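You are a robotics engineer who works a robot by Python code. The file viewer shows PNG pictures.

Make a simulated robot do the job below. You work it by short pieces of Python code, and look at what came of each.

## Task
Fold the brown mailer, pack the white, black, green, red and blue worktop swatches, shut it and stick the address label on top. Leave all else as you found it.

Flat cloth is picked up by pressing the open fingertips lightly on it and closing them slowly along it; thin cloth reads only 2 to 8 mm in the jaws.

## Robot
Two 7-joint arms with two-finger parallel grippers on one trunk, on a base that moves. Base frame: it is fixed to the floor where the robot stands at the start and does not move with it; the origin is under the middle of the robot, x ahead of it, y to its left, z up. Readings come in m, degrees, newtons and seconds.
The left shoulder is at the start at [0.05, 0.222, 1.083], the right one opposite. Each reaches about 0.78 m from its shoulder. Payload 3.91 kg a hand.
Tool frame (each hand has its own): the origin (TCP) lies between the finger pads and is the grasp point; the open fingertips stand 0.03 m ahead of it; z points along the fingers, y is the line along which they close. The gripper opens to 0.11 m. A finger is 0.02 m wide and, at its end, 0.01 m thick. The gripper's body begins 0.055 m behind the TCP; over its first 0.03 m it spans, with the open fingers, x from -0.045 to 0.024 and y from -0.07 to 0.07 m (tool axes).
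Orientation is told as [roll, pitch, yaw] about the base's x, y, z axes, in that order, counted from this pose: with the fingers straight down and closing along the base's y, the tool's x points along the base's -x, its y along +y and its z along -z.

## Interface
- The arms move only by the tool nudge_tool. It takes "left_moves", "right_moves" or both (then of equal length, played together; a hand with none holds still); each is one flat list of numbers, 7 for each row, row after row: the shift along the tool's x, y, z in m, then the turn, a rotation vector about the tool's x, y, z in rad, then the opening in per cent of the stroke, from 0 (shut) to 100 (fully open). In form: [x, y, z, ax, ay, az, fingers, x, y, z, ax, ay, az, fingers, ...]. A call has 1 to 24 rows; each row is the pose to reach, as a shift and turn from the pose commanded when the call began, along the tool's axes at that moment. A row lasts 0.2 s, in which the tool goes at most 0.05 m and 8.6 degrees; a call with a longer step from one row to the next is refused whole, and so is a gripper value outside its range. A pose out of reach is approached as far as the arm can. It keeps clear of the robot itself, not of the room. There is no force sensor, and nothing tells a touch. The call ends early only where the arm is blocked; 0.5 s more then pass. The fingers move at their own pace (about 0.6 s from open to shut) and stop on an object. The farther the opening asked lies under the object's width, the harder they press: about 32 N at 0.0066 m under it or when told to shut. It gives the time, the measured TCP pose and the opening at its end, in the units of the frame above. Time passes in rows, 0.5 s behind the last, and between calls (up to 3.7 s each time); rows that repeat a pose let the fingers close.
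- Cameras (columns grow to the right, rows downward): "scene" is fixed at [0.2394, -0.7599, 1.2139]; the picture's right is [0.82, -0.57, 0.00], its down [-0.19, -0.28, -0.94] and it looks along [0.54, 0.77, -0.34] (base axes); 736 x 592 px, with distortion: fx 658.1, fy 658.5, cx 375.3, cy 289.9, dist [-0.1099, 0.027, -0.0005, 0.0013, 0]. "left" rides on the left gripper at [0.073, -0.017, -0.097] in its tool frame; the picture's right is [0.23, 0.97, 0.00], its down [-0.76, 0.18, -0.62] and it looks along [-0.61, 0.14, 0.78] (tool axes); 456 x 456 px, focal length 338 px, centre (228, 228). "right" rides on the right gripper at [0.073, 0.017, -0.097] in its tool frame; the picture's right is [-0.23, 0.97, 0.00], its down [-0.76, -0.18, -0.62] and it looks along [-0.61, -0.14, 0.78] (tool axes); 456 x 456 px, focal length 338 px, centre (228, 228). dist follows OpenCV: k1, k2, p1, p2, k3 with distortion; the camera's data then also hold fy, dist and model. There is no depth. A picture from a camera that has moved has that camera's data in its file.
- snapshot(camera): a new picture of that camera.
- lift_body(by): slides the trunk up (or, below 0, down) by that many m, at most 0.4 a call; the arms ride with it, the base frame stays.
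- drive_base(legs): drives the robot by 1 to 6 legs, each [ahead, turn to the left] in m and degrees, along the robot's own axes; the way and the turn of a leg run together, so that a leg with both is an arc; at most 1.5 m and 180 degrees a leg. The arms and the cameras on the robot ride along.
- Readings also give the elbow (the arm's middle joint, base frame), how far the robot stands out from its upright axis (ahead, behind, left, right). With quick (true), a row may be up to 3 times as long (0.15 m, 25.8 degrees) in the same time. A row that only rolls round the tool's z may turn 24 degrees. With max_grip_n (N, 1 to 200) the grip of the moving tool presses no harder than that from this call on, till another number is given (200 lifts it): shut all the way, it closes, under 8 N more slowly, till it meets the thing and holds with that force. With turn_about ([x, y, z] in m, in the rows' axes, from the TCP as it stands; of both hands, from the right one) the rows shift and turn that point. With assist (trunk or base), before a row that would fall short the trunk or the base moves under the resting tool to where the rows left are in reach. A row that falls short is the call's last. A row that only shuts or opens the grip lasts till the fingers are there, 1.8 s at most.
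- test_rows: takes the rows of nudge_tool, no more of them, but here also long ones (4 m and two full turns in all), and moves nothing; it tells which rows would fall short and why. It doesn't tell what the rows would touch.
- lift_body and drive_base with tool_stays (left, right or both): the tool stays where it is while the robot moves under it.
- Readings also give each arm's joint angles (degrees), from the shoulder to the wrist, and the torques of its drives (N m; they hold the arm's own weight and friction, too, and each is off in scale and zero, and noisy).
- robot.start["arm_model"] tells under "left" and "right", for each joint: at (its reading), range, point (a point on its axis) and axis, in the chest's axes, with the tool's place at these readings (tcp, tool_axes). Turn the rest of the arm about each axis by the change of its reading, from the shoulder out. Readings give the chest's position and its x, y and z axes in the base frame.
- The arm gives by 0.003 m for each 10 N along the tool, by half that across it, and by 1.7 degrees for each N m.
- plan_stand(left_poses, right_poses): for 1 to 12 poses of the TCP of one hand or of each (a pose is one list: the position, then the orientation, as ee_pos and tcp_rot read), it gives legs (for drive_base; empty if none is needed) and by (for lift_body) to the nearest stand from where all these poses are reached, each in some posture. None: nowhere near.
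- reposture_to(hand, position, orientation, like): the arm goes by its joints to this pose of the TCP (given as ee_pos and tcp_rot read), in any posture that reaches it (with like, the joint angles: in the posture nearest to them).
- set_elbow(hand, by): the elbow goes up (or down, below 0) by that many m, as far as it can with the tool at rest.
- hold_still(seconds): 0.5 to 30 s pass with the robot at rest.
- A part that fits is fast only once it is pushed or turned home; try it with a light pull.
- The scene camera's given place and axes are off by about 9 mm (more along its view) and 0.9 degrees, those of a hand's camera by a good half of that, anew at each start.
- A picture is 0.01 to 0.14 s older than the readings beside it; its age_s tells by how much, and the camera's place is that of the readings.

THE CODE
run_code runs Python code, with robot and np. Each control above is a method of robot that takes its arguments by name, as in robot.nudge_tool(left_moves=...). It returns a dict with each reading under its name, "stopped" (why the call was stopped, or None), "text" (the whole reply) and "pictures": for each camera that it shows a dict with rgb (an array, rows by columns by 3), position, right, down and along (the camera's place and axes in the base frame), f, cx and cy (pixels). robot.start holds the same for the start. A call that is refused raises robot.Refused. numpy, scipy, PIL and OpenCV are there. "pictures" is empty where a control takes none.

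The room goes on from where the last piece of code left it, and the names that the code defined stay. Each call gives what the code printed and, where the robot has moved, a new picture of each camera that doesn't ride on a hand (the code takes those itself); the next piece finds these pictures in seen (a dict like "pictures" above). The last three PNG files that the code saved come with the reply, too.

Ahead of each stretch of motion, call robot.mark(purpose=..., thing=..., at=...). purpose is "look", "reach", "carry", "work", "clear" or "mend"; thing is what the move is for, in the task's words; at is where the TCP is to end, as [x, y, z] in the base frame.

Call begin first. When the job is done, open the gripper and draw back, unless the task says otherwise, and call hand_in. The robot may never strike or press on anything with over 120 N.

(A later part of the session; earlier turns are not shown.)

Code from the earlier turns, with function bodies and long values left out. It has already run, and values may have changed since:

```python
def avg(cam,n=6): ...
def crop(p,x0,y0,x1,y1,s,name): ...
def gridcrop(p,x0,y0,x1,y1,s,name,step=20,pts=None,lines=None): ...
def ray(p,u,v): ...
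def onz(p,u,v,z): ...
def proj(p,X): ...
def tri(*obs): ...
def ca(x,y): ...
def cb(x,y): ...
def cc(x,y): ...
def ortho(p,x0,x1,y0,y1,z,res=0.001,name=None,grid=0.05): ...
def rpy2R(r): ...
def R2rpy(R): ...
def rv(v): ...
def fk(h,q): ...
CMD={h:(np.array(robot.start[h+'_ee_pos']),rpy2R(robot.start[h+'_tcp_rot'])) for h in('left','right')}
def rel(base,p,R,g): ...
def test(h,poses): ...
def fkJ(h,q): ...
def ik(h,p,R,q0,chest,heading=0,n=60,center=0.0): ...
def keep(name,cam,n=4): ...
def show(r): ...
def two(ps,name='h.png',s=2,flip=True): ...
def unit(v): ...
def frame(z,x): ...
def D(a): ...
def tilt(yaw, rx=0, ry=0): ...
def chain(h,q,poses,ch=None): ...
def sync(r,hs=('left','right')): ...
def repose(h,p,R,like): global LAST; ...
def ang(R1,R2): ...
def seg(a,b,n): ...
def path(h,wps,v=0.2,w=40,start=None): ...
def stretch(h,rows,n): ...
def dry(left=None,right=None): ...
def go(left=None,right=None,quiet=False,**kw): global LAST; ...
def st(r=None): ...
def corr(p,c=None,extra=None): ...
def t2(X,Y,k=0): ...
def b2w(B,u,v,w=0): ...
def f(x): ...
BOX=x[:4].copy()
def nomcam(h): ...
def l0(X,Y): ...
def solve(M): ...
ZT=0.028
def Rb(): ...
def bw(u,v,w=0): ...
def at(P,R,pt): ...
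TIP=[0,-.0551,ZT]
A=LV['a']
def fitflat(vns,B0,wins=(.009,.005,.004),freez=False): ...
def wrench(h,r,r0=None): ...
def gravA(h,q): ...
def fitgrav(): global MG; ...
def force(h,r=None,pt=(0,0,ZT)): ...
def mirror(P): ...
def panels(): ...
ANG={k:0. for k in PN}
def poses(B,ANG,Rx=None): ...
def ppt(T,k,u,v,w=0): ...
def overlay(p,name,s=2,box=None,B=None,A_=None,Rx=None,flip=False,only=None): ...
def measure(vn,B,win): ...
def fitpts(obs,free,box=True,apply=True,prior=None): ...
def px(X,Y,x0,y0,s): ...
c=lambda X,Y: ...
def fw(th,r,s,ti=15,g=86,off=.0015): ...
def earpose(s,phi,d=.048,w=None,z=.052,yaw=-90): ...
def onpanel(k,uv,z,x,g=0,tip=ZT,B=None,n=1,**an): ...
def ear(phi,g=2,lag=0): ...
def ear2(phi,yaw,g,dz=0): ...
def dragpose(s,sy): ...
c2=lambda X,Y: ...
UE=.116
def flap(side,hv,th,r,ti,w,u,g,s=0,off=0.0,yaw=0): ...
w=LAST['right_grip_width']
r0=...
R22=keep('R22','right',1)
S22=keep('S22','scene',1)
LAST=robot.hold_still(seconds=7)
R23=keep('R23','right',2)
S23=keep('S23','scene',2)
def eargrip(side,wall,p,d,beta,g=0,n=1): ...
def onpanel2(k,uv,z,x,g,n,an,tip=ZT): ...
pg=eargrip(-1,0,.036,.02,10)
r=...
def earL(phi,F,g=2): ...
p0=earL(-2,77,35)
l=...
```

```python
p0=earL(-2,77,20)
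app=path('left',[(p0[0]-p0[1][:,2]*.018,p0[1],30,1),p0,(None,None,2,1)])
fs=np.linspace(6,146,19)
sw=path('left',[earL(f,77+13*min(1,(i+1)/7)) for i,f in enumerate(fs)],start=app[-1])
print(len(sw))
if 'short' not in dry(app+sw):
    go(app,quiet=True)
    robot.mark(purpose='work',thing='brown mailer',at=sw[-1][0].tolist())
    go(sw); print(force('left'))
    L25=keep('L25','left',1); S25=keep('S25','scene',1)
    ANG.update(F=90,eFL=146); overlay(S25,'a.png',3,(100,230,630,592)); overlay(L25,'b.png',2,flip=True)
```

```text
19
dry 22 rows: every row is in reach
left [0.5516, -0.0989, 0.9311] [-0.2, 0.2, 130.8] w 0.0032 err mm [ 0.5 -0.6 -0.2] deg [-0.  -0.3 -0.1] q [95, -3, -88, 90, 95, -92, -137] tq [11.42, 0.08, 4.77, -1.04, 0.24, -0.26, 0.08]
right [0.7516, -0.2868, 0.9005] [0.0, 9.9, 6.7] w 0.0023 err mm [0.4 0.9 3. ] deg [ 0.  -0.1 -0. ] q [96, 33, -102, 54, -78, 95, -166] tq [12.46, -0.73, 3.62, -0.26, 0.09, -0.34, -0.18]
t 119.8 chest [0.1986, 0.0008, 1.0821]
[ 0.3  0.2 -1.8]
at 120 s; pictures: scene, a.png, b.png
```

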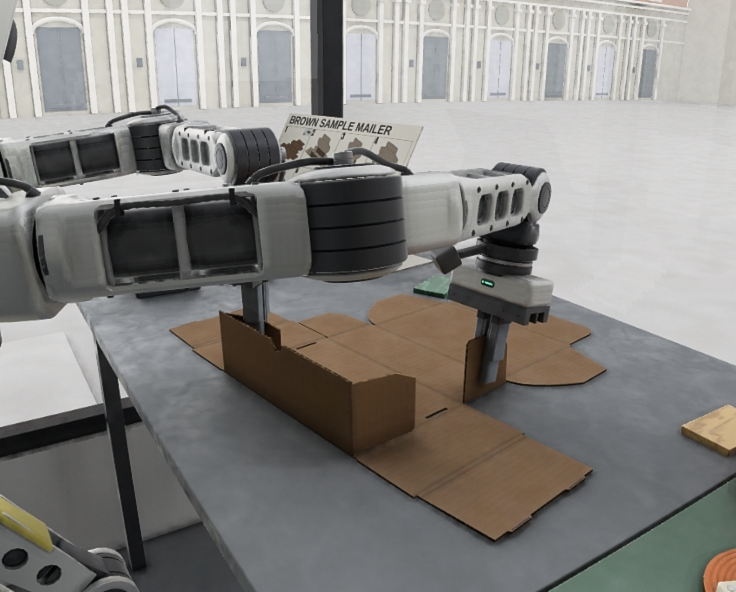

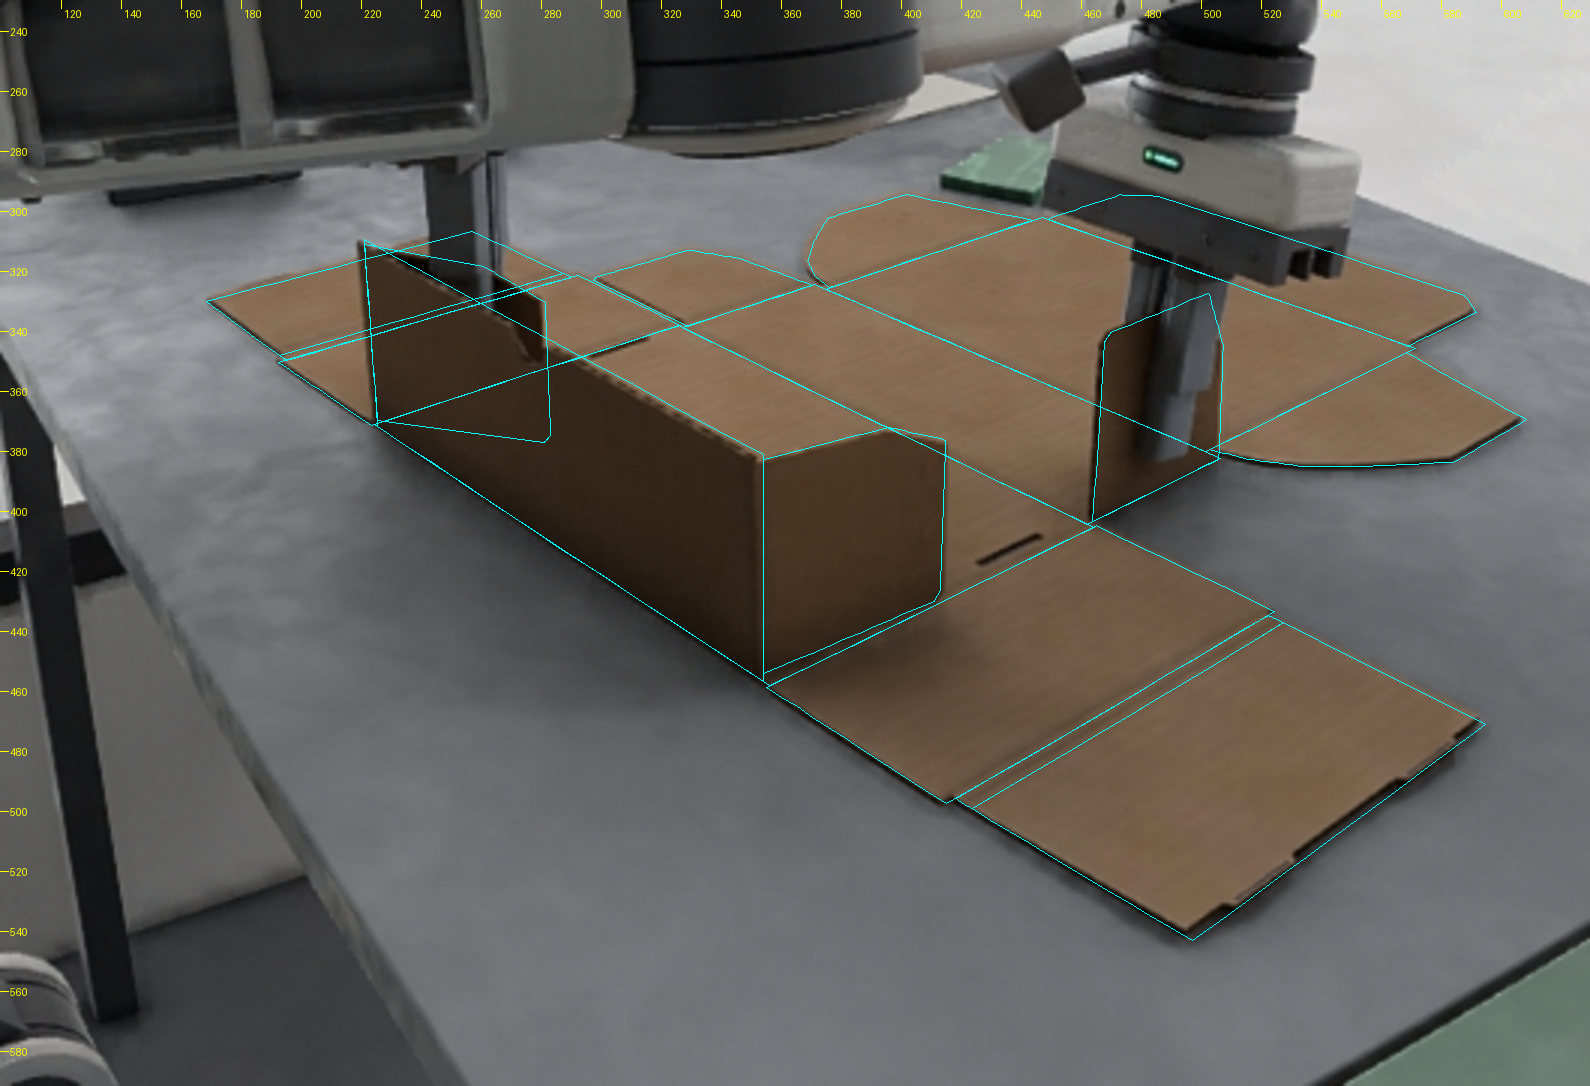

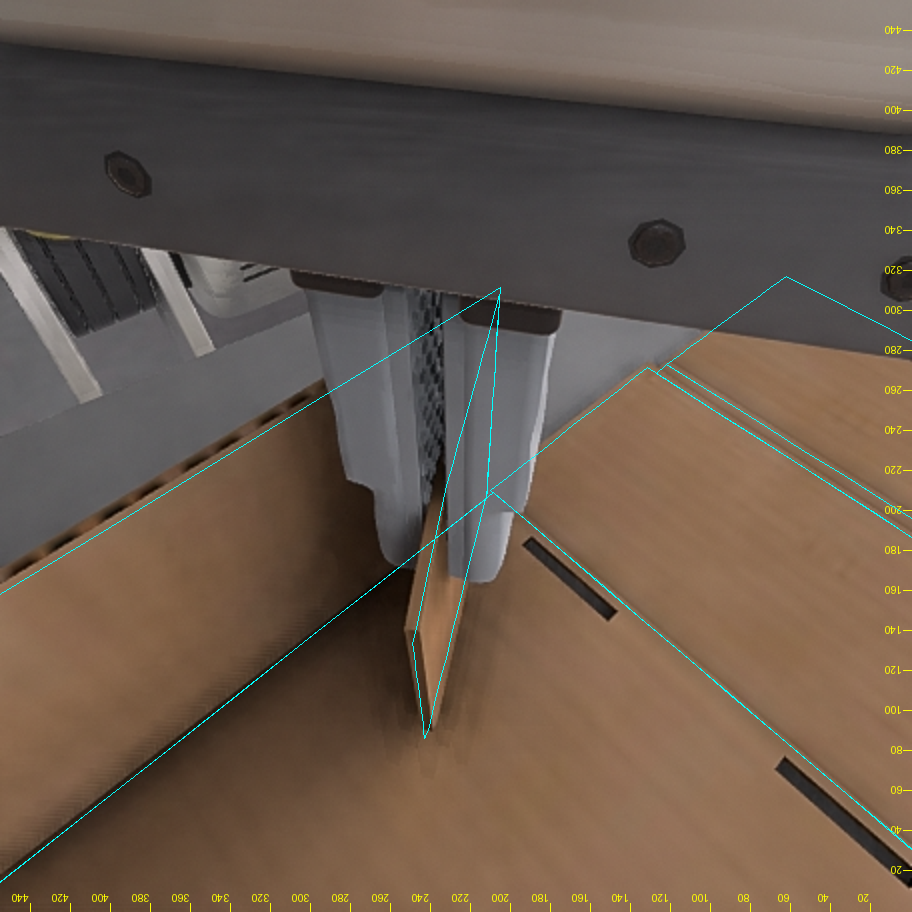

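```python
LAST=robot.hold_still(seconds=7)
bk=path('left',[earL(f,90) for f in np.linspace(138,90,7)])
P,R,_=bk[-1]
rl=path('left',[(P,R,22,1),(P+[0,0,.045],R,35,1)],start=bk[-1])
robot.mark(purpose='clear',thing='brown mailer',at=rl[-1][0].tolist())
go(bk+rl); L26=keep('L26','left',2); S26=keep('S26','scene',2)
ANG.update(F=84,eFL=86); overlay(S26,'a.png',3,(100,230,630,592)); overlay(L26,'b.png',2,flip=True)
TIPL=[0,.0551,ZT]; Rl=Rb()@tilt(0,-2.5); Pl=at(bw(UE,.2013+.005,-0.0033),Rl,TIPL)
P0,R0_=CMD['left']; Pa=Pl+[0,0,.05]
turn=[(P0+(Pa-P0)*np.array([s,s,s**3])+[0,0,.02*np.sin(np.pi*s)],rv([0,0,D(180)*s])@R0_,35+65*s) for s in np.arange(1,9)/8]
dry(turn)
```

```text
left [0.5662, -0.0567, 0.9754] [0.2, -0.1, -173.1] w 0.0392 err mm [-0.4  1.4 -0.9] deg [-0.2  0.1  0. ] q [100, 5, -85, 94, 100, -95, -84] tq [12.91, -0.7, 6.03, -2.0, 0.1, 0.04, 0.16]
right [0.7518, -0.2866, 0.9005] [0.0, 9.9, 6.7] w 0.0023 err mm [0.6 1.1 3. ] deg [ 0.  -0.1 -0. ] q [96, 33, -102, 54, -78, 95, -166] tq [12.61, -0.59, 3.71, -0.07, 0.07, -0.22, -0.18]
t 129.2 chest [0.1978, 0.0007, 1.0848]
dry 8 rows: every row is in reach
at 129 s; pictures: scene, a.png, b.png
```

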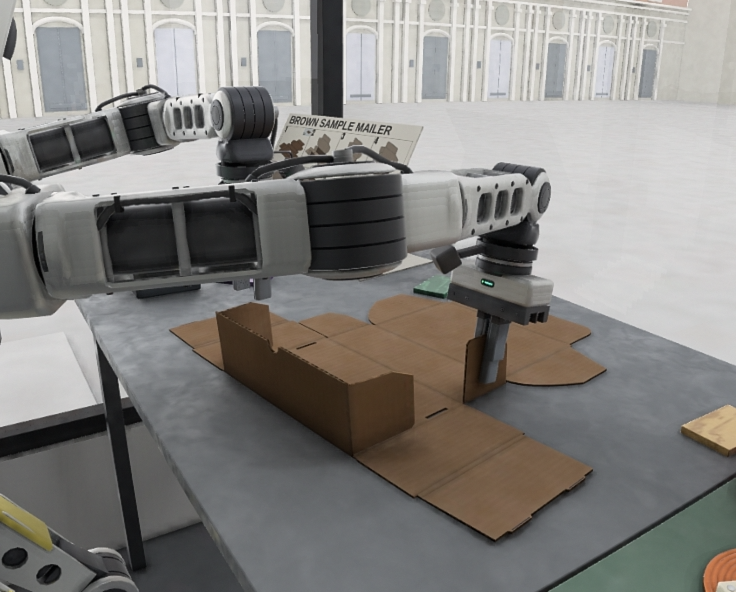

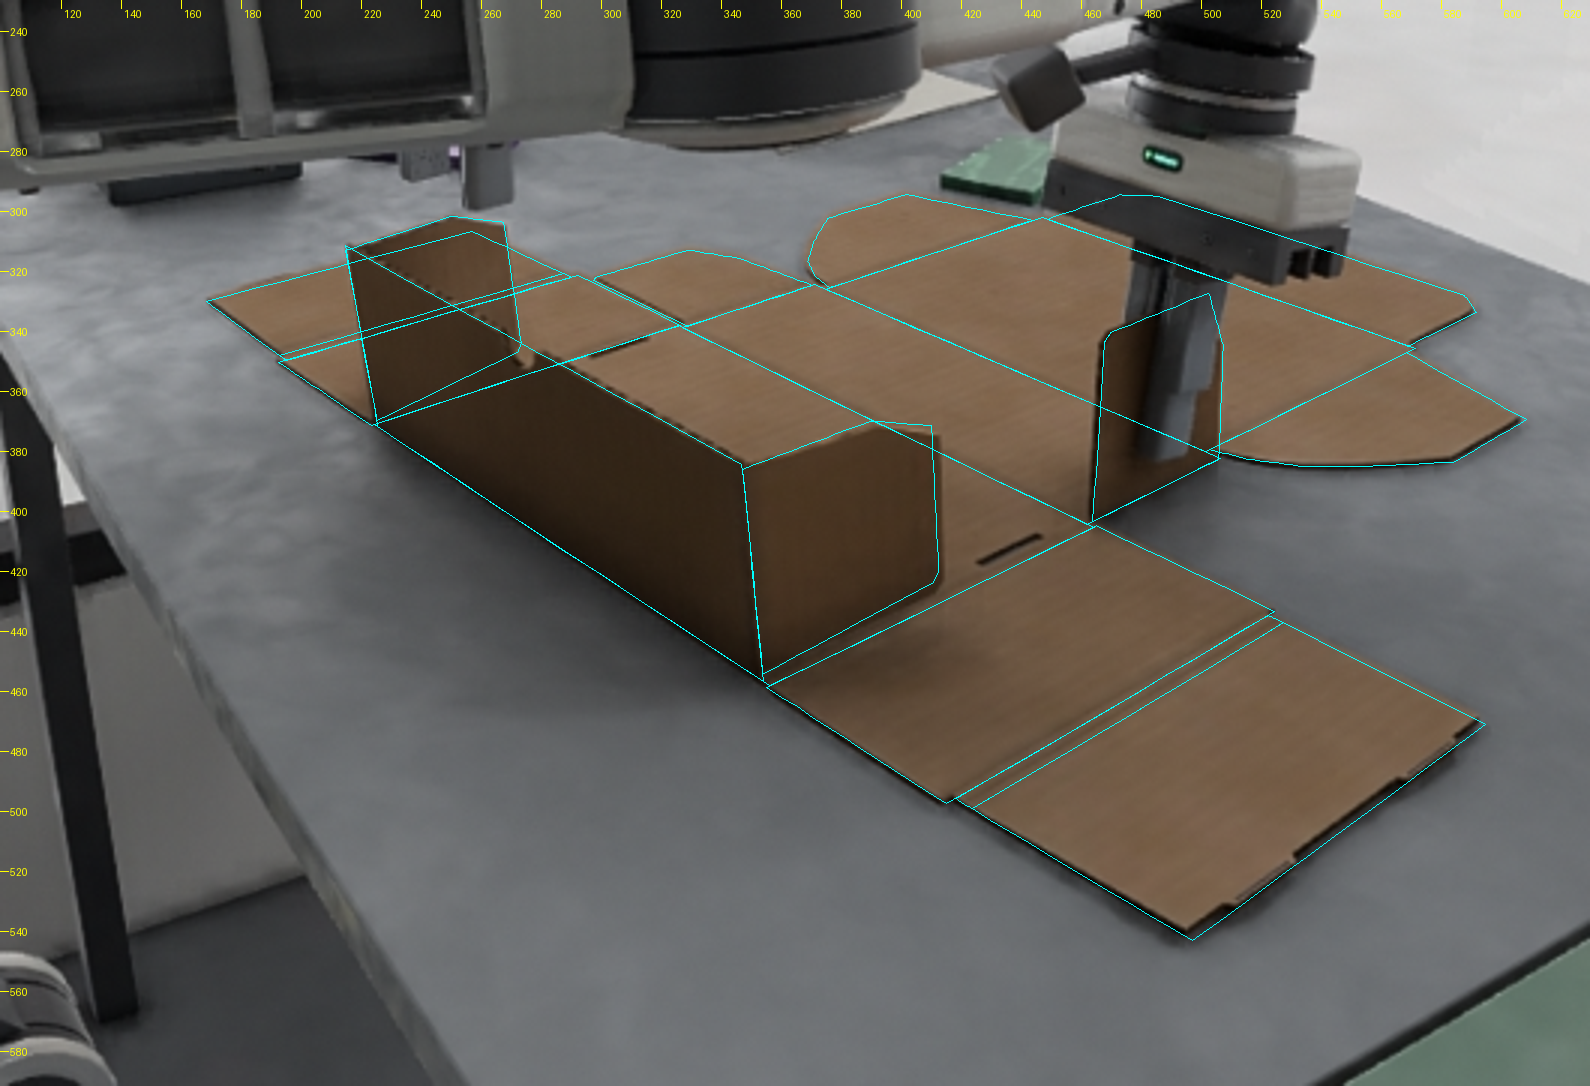

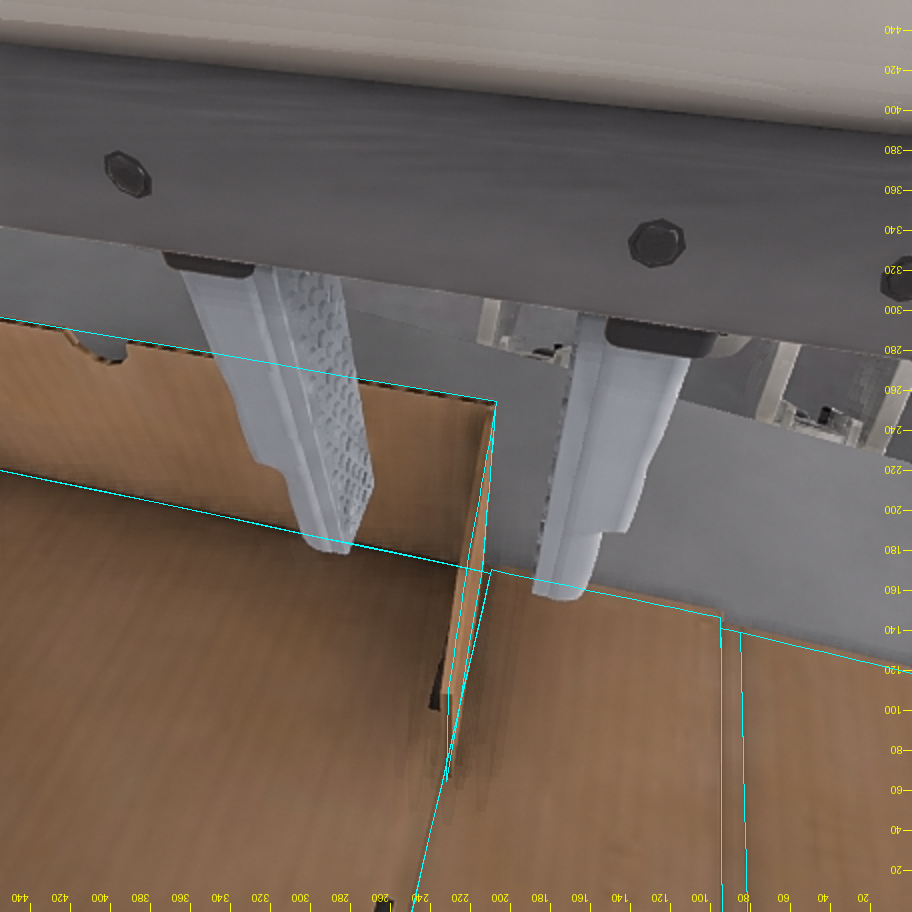

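```python
l=turn+path('left',[(Pl+[0,0,.012],Rl,100,1),(Pl+[0,0,.003],None,None,1),(Pl,None,None,1)],start=turn[-1])
r=path('right',[(CMD['right'][0]-[0,0,.003],None,None,4)])
robot.mark(purpose='reach',thing='brown mailer',at=Pl.tolist())
go(l,r); print(force('left'),force('right'))
L27=keep('L27','left',2); overlay(L27,'b.png',2,flip=True)
```

```text
Traceback (most recent call last):
  File "code42", line 5, in <module>
    go(l,r); print(force('left'),force('right'))
    ~~^^^^^
  File "code12", line 43, in go
    r=robot.nudge_tool(**a,**kw); LAST=r
Refused: row 1 steps farther than a row can; nothing moved
at 129 s; pictures: scene
```

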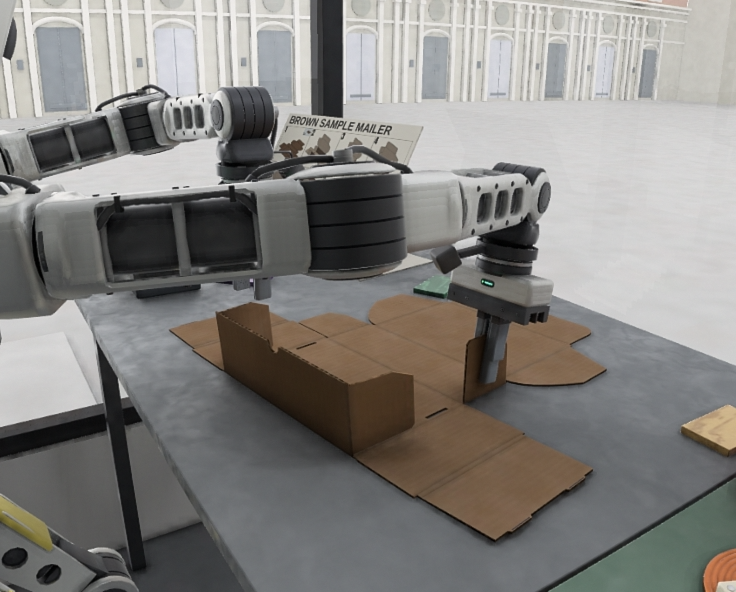

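```python
Pa=Pl+[0,0,.014]
turn=[(P0+(Pa-P0)*np.array([min(1,1.2*s),min(1,1.2*s),s**4])+[0,0,.012*np.sin(np.pi*s)],rv([0,0,D(180)*s])@R0_,35+65*s) for s in np.arange(1,23)/22]
l=turn+path('left',[(Pl+[0,0,.003],Rl,100,1),(Pl,None,None,1)],start=turn[-1])
go(l,r); print(force('left'),force('right'))
L27=keep('L27','left',2); overlay(L27,'b.png',2,flip=True)
```

```text
left [0.7135, -0.0123, 0.8835] [-2.6, 0.1, 7.3] w 0.11 err mm [ 0.6 -0.5  1.9] deg [-0.1  0.1  0.4] q [95, 5, -101, 64, 100, -80, 65] tq [15.03, -1.04, 4.86, -1.53, -0.01, 0.26, 0.12]
right [0.7518, -0.2866, 0.9005] [0.0, 9.9, 6.7] w 0.0023 err mm [0.6 1.1 6. ] deg [ 0.  -0.1 -0. ] q [96, 33, -102, 54, -78, 95, -166] tq [9.71, -1.33, 2.65, -0.64, 0.1, -0.29, -0.2]
t 134.4 chest [0.1974, 0.0009, 1.0843]
[-0.1 -0.7 -0.1] [-0.9  0.6 -9.9]
at 134 s; pictures: scene, b.png
```

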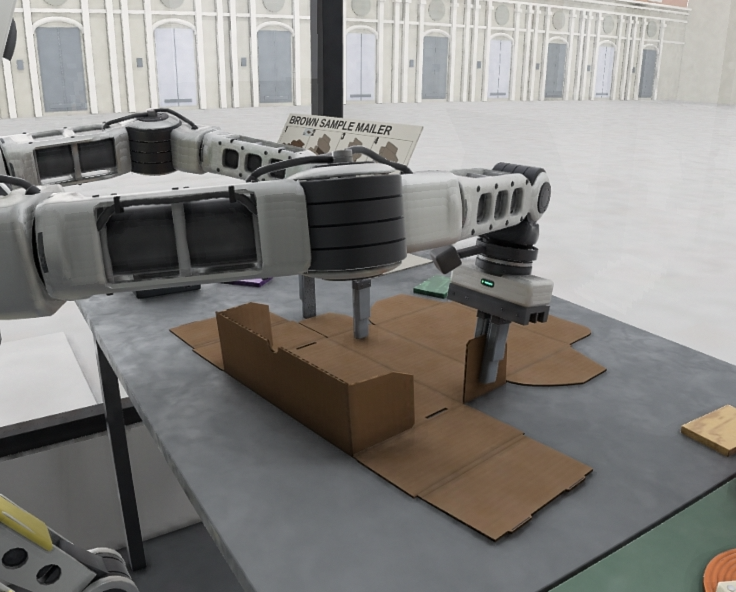

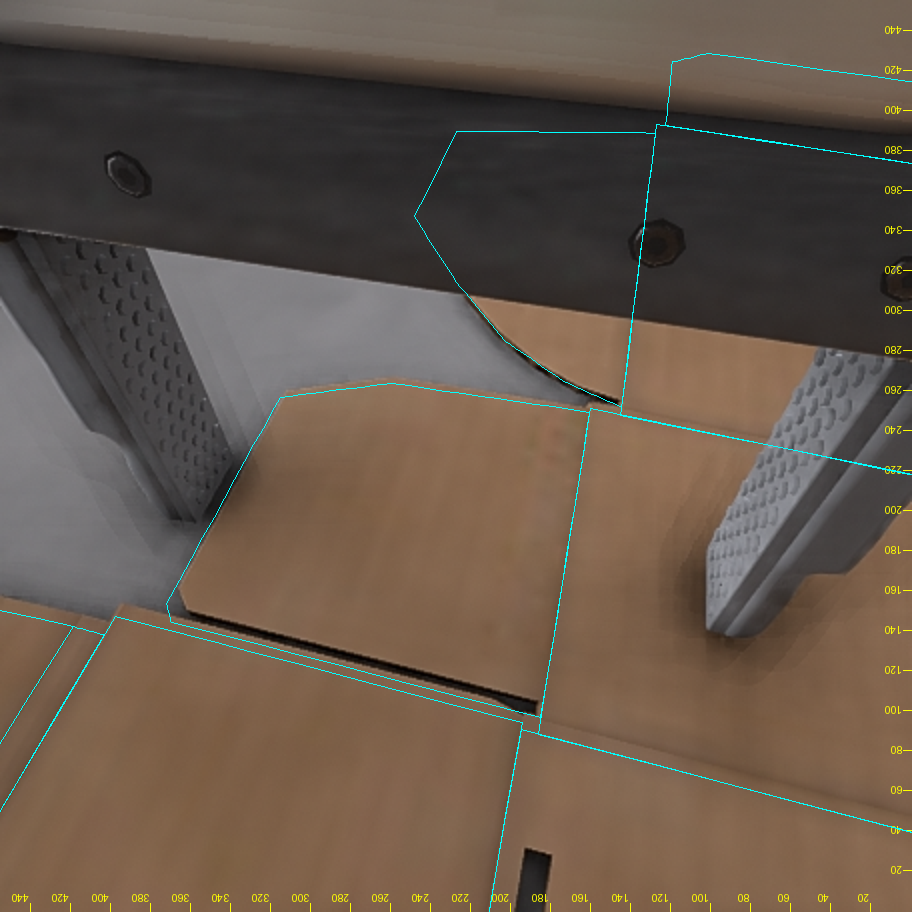

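```python
robot.mark(purpose='work',thing='brown mailer',at=flap(1,.124,145,.062,24,.088,UE,80)[0].tolist())
go(path('left',[(CMD['left'][0]-[0,0,.0008],None,100,1),(None,None,80,1)]),max_grip_n=3); w=LAST['left_grip_width']; print(force('left'),force('right'))
r0=.2063-(.1102-w)/2-.124; print('r0',r0)
if w>0.0895:
    r0=min(r0,.0745)
    a=[flap(1,.124,th,r0-d,ti,w,UE,80) for th,d,ti in((4,.0005,3),(11,.001,5),(20,.0015,8),(31,.003,11),(44,.006,14),(58,.009,17))]
    b=[flap(1,.124,th,.062,ti,.088,UE,80,off=.0015) for th,ti in((76,20),(94,22),(112,24),(128,24),(140,24),(147,24))]
    l=path('left',a+b)
    if 'short' not in dry(l):
        go(l); print(force('left',pt=(0,.044,ZT)),force('right'))
L28=keep('L28','left',1); S28=keep('S28','scene',1); ANG['eBL']=146
overlay(S28,'a.png',3,(100,230,630,592)); overlay(L28,'b.png',2,flip=True)
```

```text
left [0.7123, -0.0104, 0.8818] [-1.8, 0.1, 7.0] w 0.096 err mm [-0.6  1.4  1. ] deg [0.7 0.2 0.1] q [95, 5, -101, 64, 100, -81, 65] tq [15.14, -2.41, 6.06, -1.12, 0.25, 1.26, 0.13]
right [0.7519, -0.2867, 0.9005] [-0.1, 9.9, 6.6] w 0.0023 err mm [0.7 1.  6. ] deg [-0.1 -0.1 -0.1] q [96, 33, -102, 54, -78, 95, -166] tq [9.96, -1.18, 2.89, -0.08, 0.28, -0.31, -0.18]
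t 139.6 chest [0.1973, 0.0011, 1.0843]
[ 1.2 -5.3 -0.4] [-1.1  1.5 -9.6]
r0 0.07520000000000002
dry 12 rows: every row is in reach
left [0.7252, -0.1204, 0.9314] [-23.8, 0.0, 6.9] w 0.0883 err mm [-0.6 -0.9 -0.1] deg [0.2 0.  0. ] q [93, -3, -91, 54, 104, -70, 62] tq [15.11, -1.24, 4.63, -1.64, 0.15, 0.63, 0.13]
right [0.7516, -0.2885, 0.8998] [-0.5, 9.8, 6.5] w 0.0023 err mm [ 0.4 -0.8  5.3] deg [-0.5 -0.3 -0.2] q [96, 33, -102, 54, -79, 95, -166] tq [9.5, -2.52, 3.34, 0.81, 1.0, -0.37, -0.27]
t 143.8 chest [0.1983, -0.0003, 1.082]
[ 0.2 -0.5 -0.3] [ -2.2   4.6 -10.1]
at 144 s; pictures: scene, a.png, b.png
```

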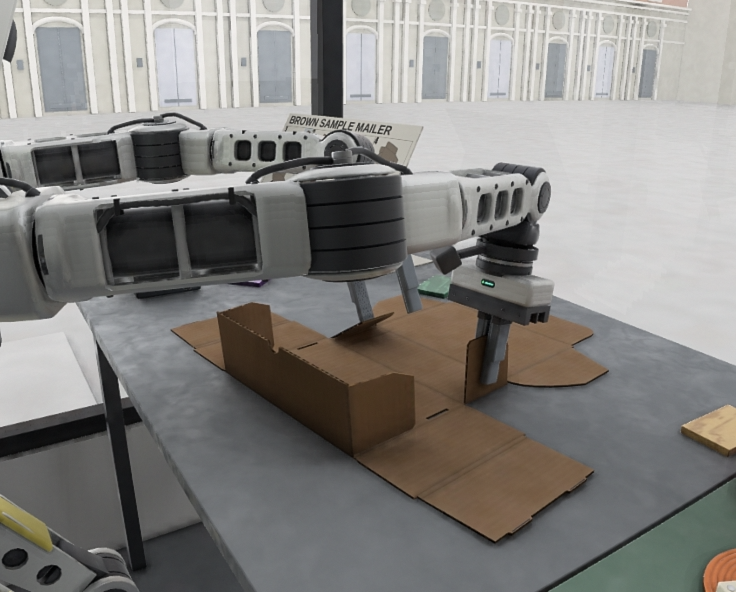

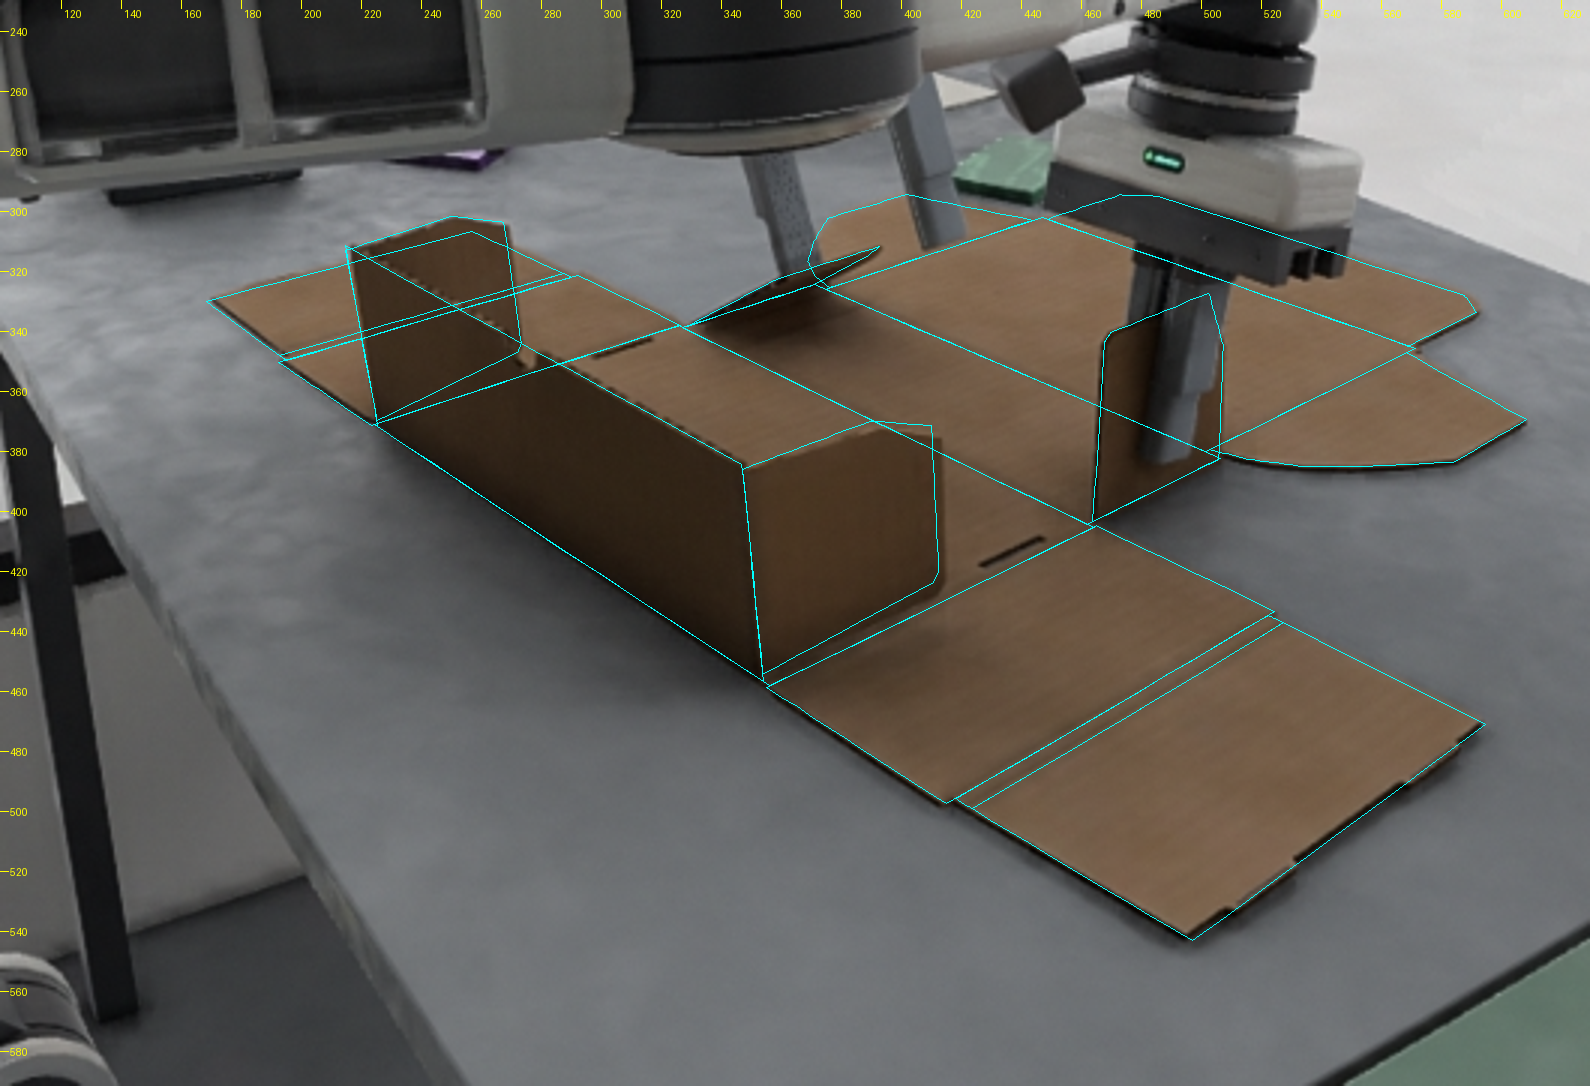

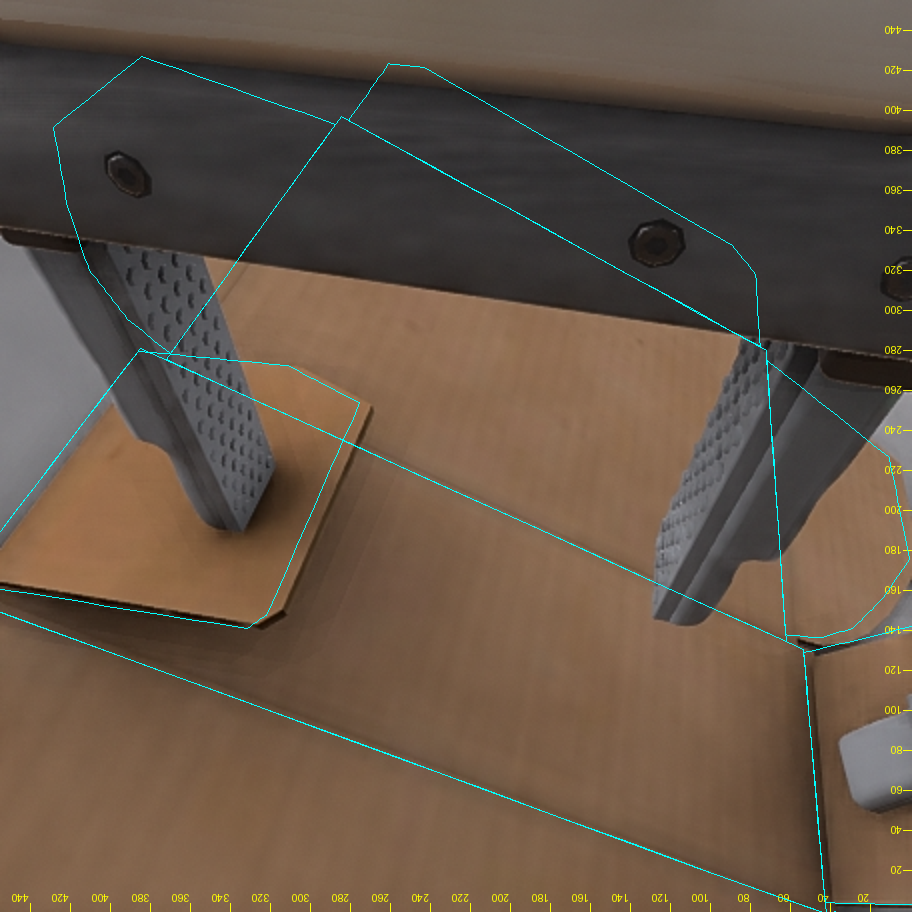

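```python
LAST=robot.hold_still(seconds=7)
BOX[:2]+=[.0007,-.0013]
pl=eargrip(1,44,.046,.036,59,55)
l=path('left',[flap(1,.124,th,rr,ti,.088,UE,80,off=.0015) for th,rr,ti in((128,.062,19),(106,.063,12),(84,.064,6))]+[(pl[0]+[0,0,.012],pl[1],60,3)])
if 'short' not in dry(l):
    robot.mark(purpose='reach',thing='brown mailer',at=pl[0].tolist())
    go(l,max_grip_n=200)
    r=[eargrip(-1,wl,.036,.02,10) for wl in(2,7,14,21,28,35,41,45)]
    r=path('right',[(x[0]-[0,0,.004],x[1],0,1) for x in r]); print(r[0][0]-CMD['right'][0])
    if 'short' not in dry(right=r):
        robot.mark(purpose='work',thing='brown mailer',at=r[-1][0].tolist())
        go(right=r); print(force('right'))
L29=keep('L29','left',1); S29=keep('S29','scene',1); ANG.update(eBL=86,B=44,eFR=85,eFL=85)
overlay(S29,'a.png',2.5,(100,150,700,592)); overlay(L29,'b.png',2,flip=True)
```

```text
dry 6 rows: every row is in reach
left [0.6979, -0.0454, 0.9479] [0.1, 15.2, 6.7] w 0.0662 err mm [ 0.8 -1.7 -2. ] deg [ 0.1  0.2 -0.2] q [97, -9, -94, 39, 111, -101, 55] tq [15.32, -0.18, 3.4, -1.09, 0.29, -0.09, 0.1]
right [0.7517, -0.2884, 0.8998] [-0.5, 9.8, 6.5] w 0.0023 err mm [ 0.5 -0.7  5.3] deg [-0.5 -0.3 -0.2] q [96, 33, -102, 55, -79, 95, -166] tq [9.45, -2.87, 3.44, 0.67, 0.95, -0.34, -0.25]
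t 152.6 chest [0.1983, -0.0003, 1.0819]
[-0.0008  0.0005  0.0034]
dry 8 rows: every row is in reach
left [0.6984, -0.0446, 0.9489] [0.2, 15.1, 6.7] w 0.0662 err mm [ 1.3 -0.9 -1. ] deg [ 0.2  0.1 -0.2] q [97, -9, -94, 39, 111, -101, 56] tq [15.79, 0.0, 3.28, -1.55, 0.2, -0.02, 0.17]
right [0.7073, -0.294, 0.915] [-0.3, -35.1, 7.1] w 0.0023 err mm [ 0.5 -1.6  3.5] deg [-0.2 -0.1  0.1] q [97, 68, -100, 112, -113, 58, -135] tq [5.55, -1.48, 3.86, 1.19, 0.53, -0.13, -0.01]
t 154.7 chest [0.1986, 0.0003, 1.0826]
[-2.5  2.2 -6.8]
at 155 s; pictures: scene, a.png, b.png
```

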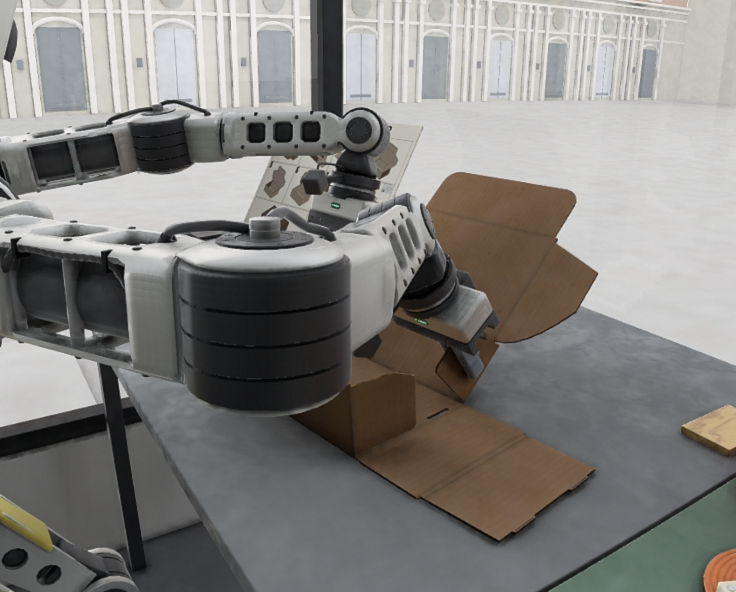

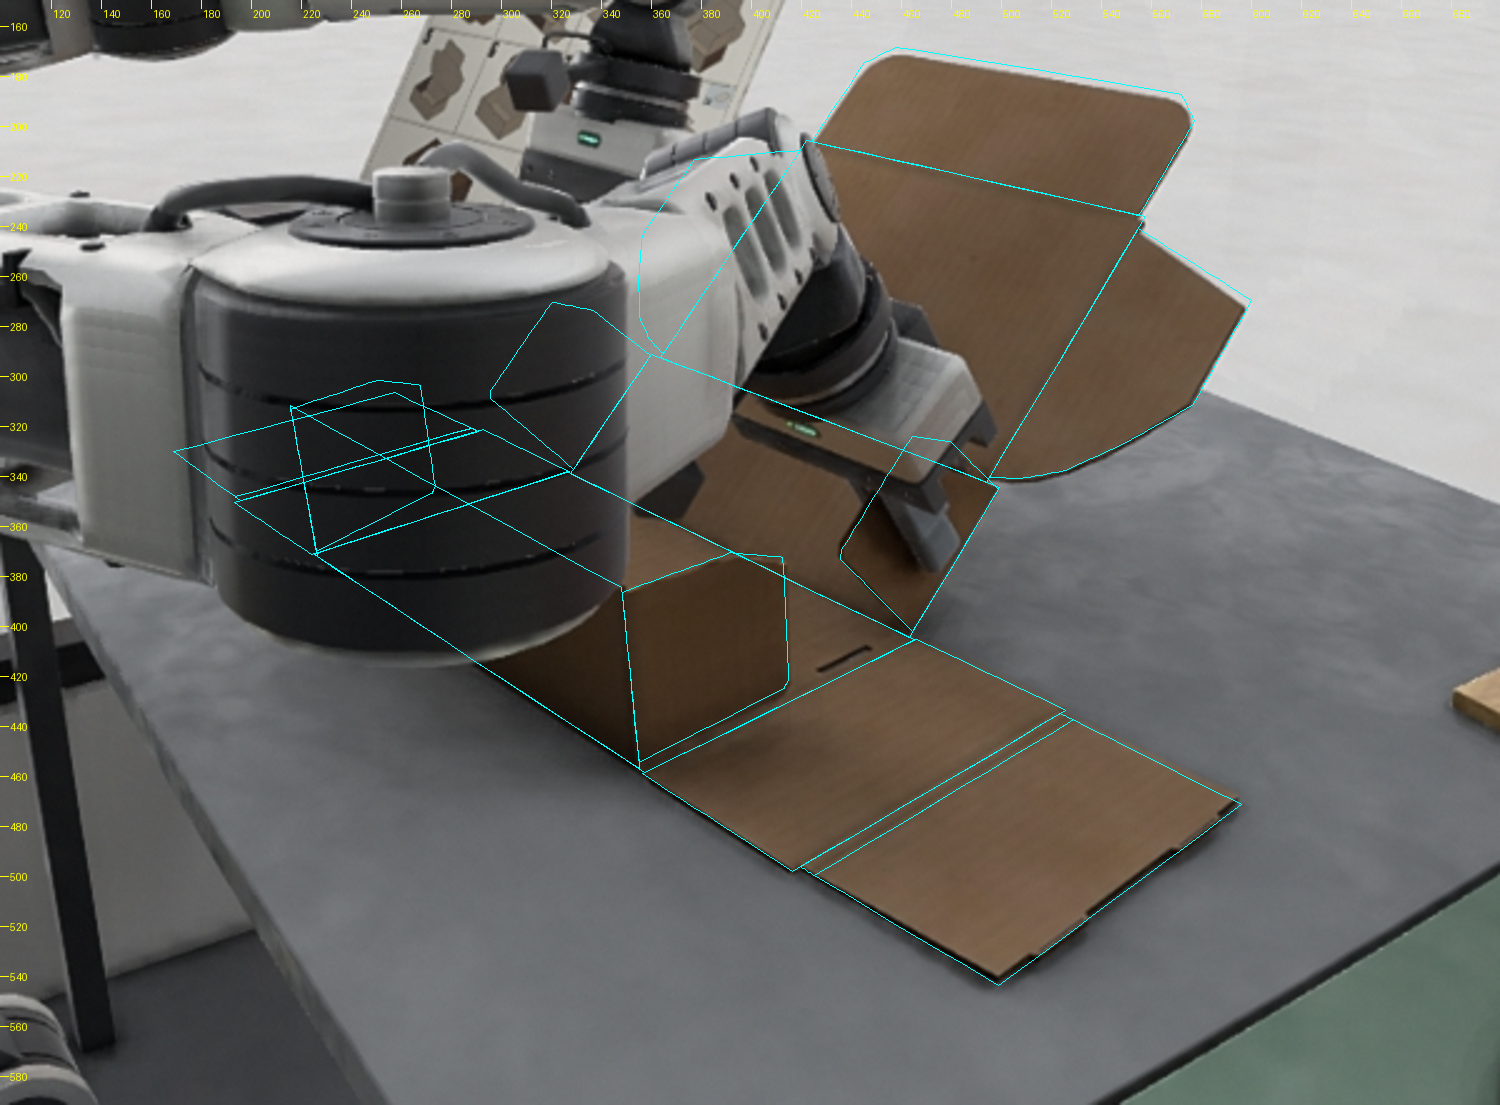

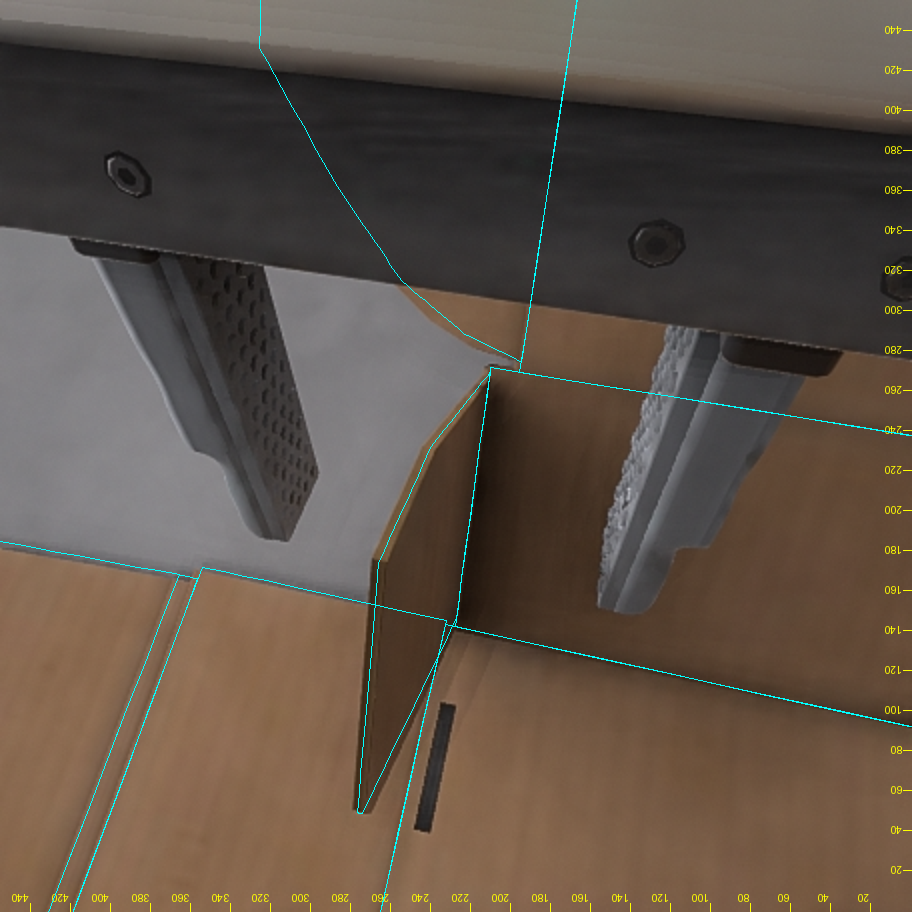

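```python
pl=eargrip(1,44,.044,.034,59,30)
l=path('left',[(pl[0],pl[1],30,1),(None,None,0,1),(pl[0]-[0,0,.002],None,0,1)])
robot.mark(purpose='reach',thing='brown mailer',at=pl[0].tolist())
go(l)
P,R=CMD['right']; Rs=Rb()@tilt(0,2.5); Ps=at(bw(0.0,-.2971-.005,-.0033),Rs,TIP)
r=path('right',[(P+[0,0,.003],R,25,1),(P-R[:,2]*.045+[0,0,.008],R,35,1),(P-R[:,2]*.075+[0,-.03,.02],R,50,1),(Ps+[0,0,.075],Rs,100,5)])
l=[(CMD['left'][0],CMD['left'][1],0)]*3+path('left',[(x[0]-[0,0,dz],x[1],0,1) for x,dz in [(eargrip(1,wl,.044,.034,59),.003) for wl in(50,58,66,74,82,88,90.5)]])
if 'short' not in dry(l,r):
    robot.mark(purpose='work',thing='brown mailer',at=l[-1][0].tolist())
    go(l,r); print(force('left'))
L30=keep('L30','left',1); S30=keep('S30','scene',2); R30=keep('R30','right',2); ANG.update(eBL=90,B=90,eBR=85)
overlay(S30,'a.png',2.5,(100,100,700,592)); overlay(L30,'b.png',2,flip=True); overlay(R30,'c.png',2,flip=True)
```

```text
left [0.6977, -0.0432, 0.9351] [0.2, 15.0, 7.0] w 0.0024 err mm [0.6 0.6 2.1] deg [0.2 0.  0.1] q [96, -8, -94, 40, 110, -100, 56] tq [13.6, -1.64, 3.57, -0.96, 0.27, 0.79, -0.05]
right [0.7072, -0.294, 0.915] [-0.2, -35.2, 6.9] w 0.0023 err mm [ 0.4 -1.6  3.5] deg [-0.1 -0.2 -0.1] q [97, 68, -100, 112, -113, 58, -135] tq [5.92, -2.21, 3.68, 1.02, 0.65, -0.15, -0.09]
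t 155.5 chest [0.1983, 0.0005, 1.0827]
dry 10 rows: every row is in reach
left [0.6319, -0.0522, 0.923] [-0.1, -31.9, 7.1] w 0.0021 err mm [-1.3 -0.8  5.4] deg [-0.  -0.4  0.2] q [111, 0, -109, 101, 76, -77, 110] tq [8.04, 0.83, 2.66, -2.51, 0.03, 0.69, 0.11]
right [0.6468, -0.4238, 0.9561] [2.6, 0.0, 6.7] w 0.1099 err mm [ 0.5  1.1 -0.5] deg [ 0.1  0.  -0.2] q [106, 70, -99, 86, -82, 96, -170] tq [8.86, -3.22, 5.78, -0.03, 0.05, 0.15, -0.08]
t 158.0 chest [0.1982, 0.0002, 1.084]
[  3.6  -2.7 -12.3]
at 158 s; pictures: scene, a.png, b.png, c.png
```

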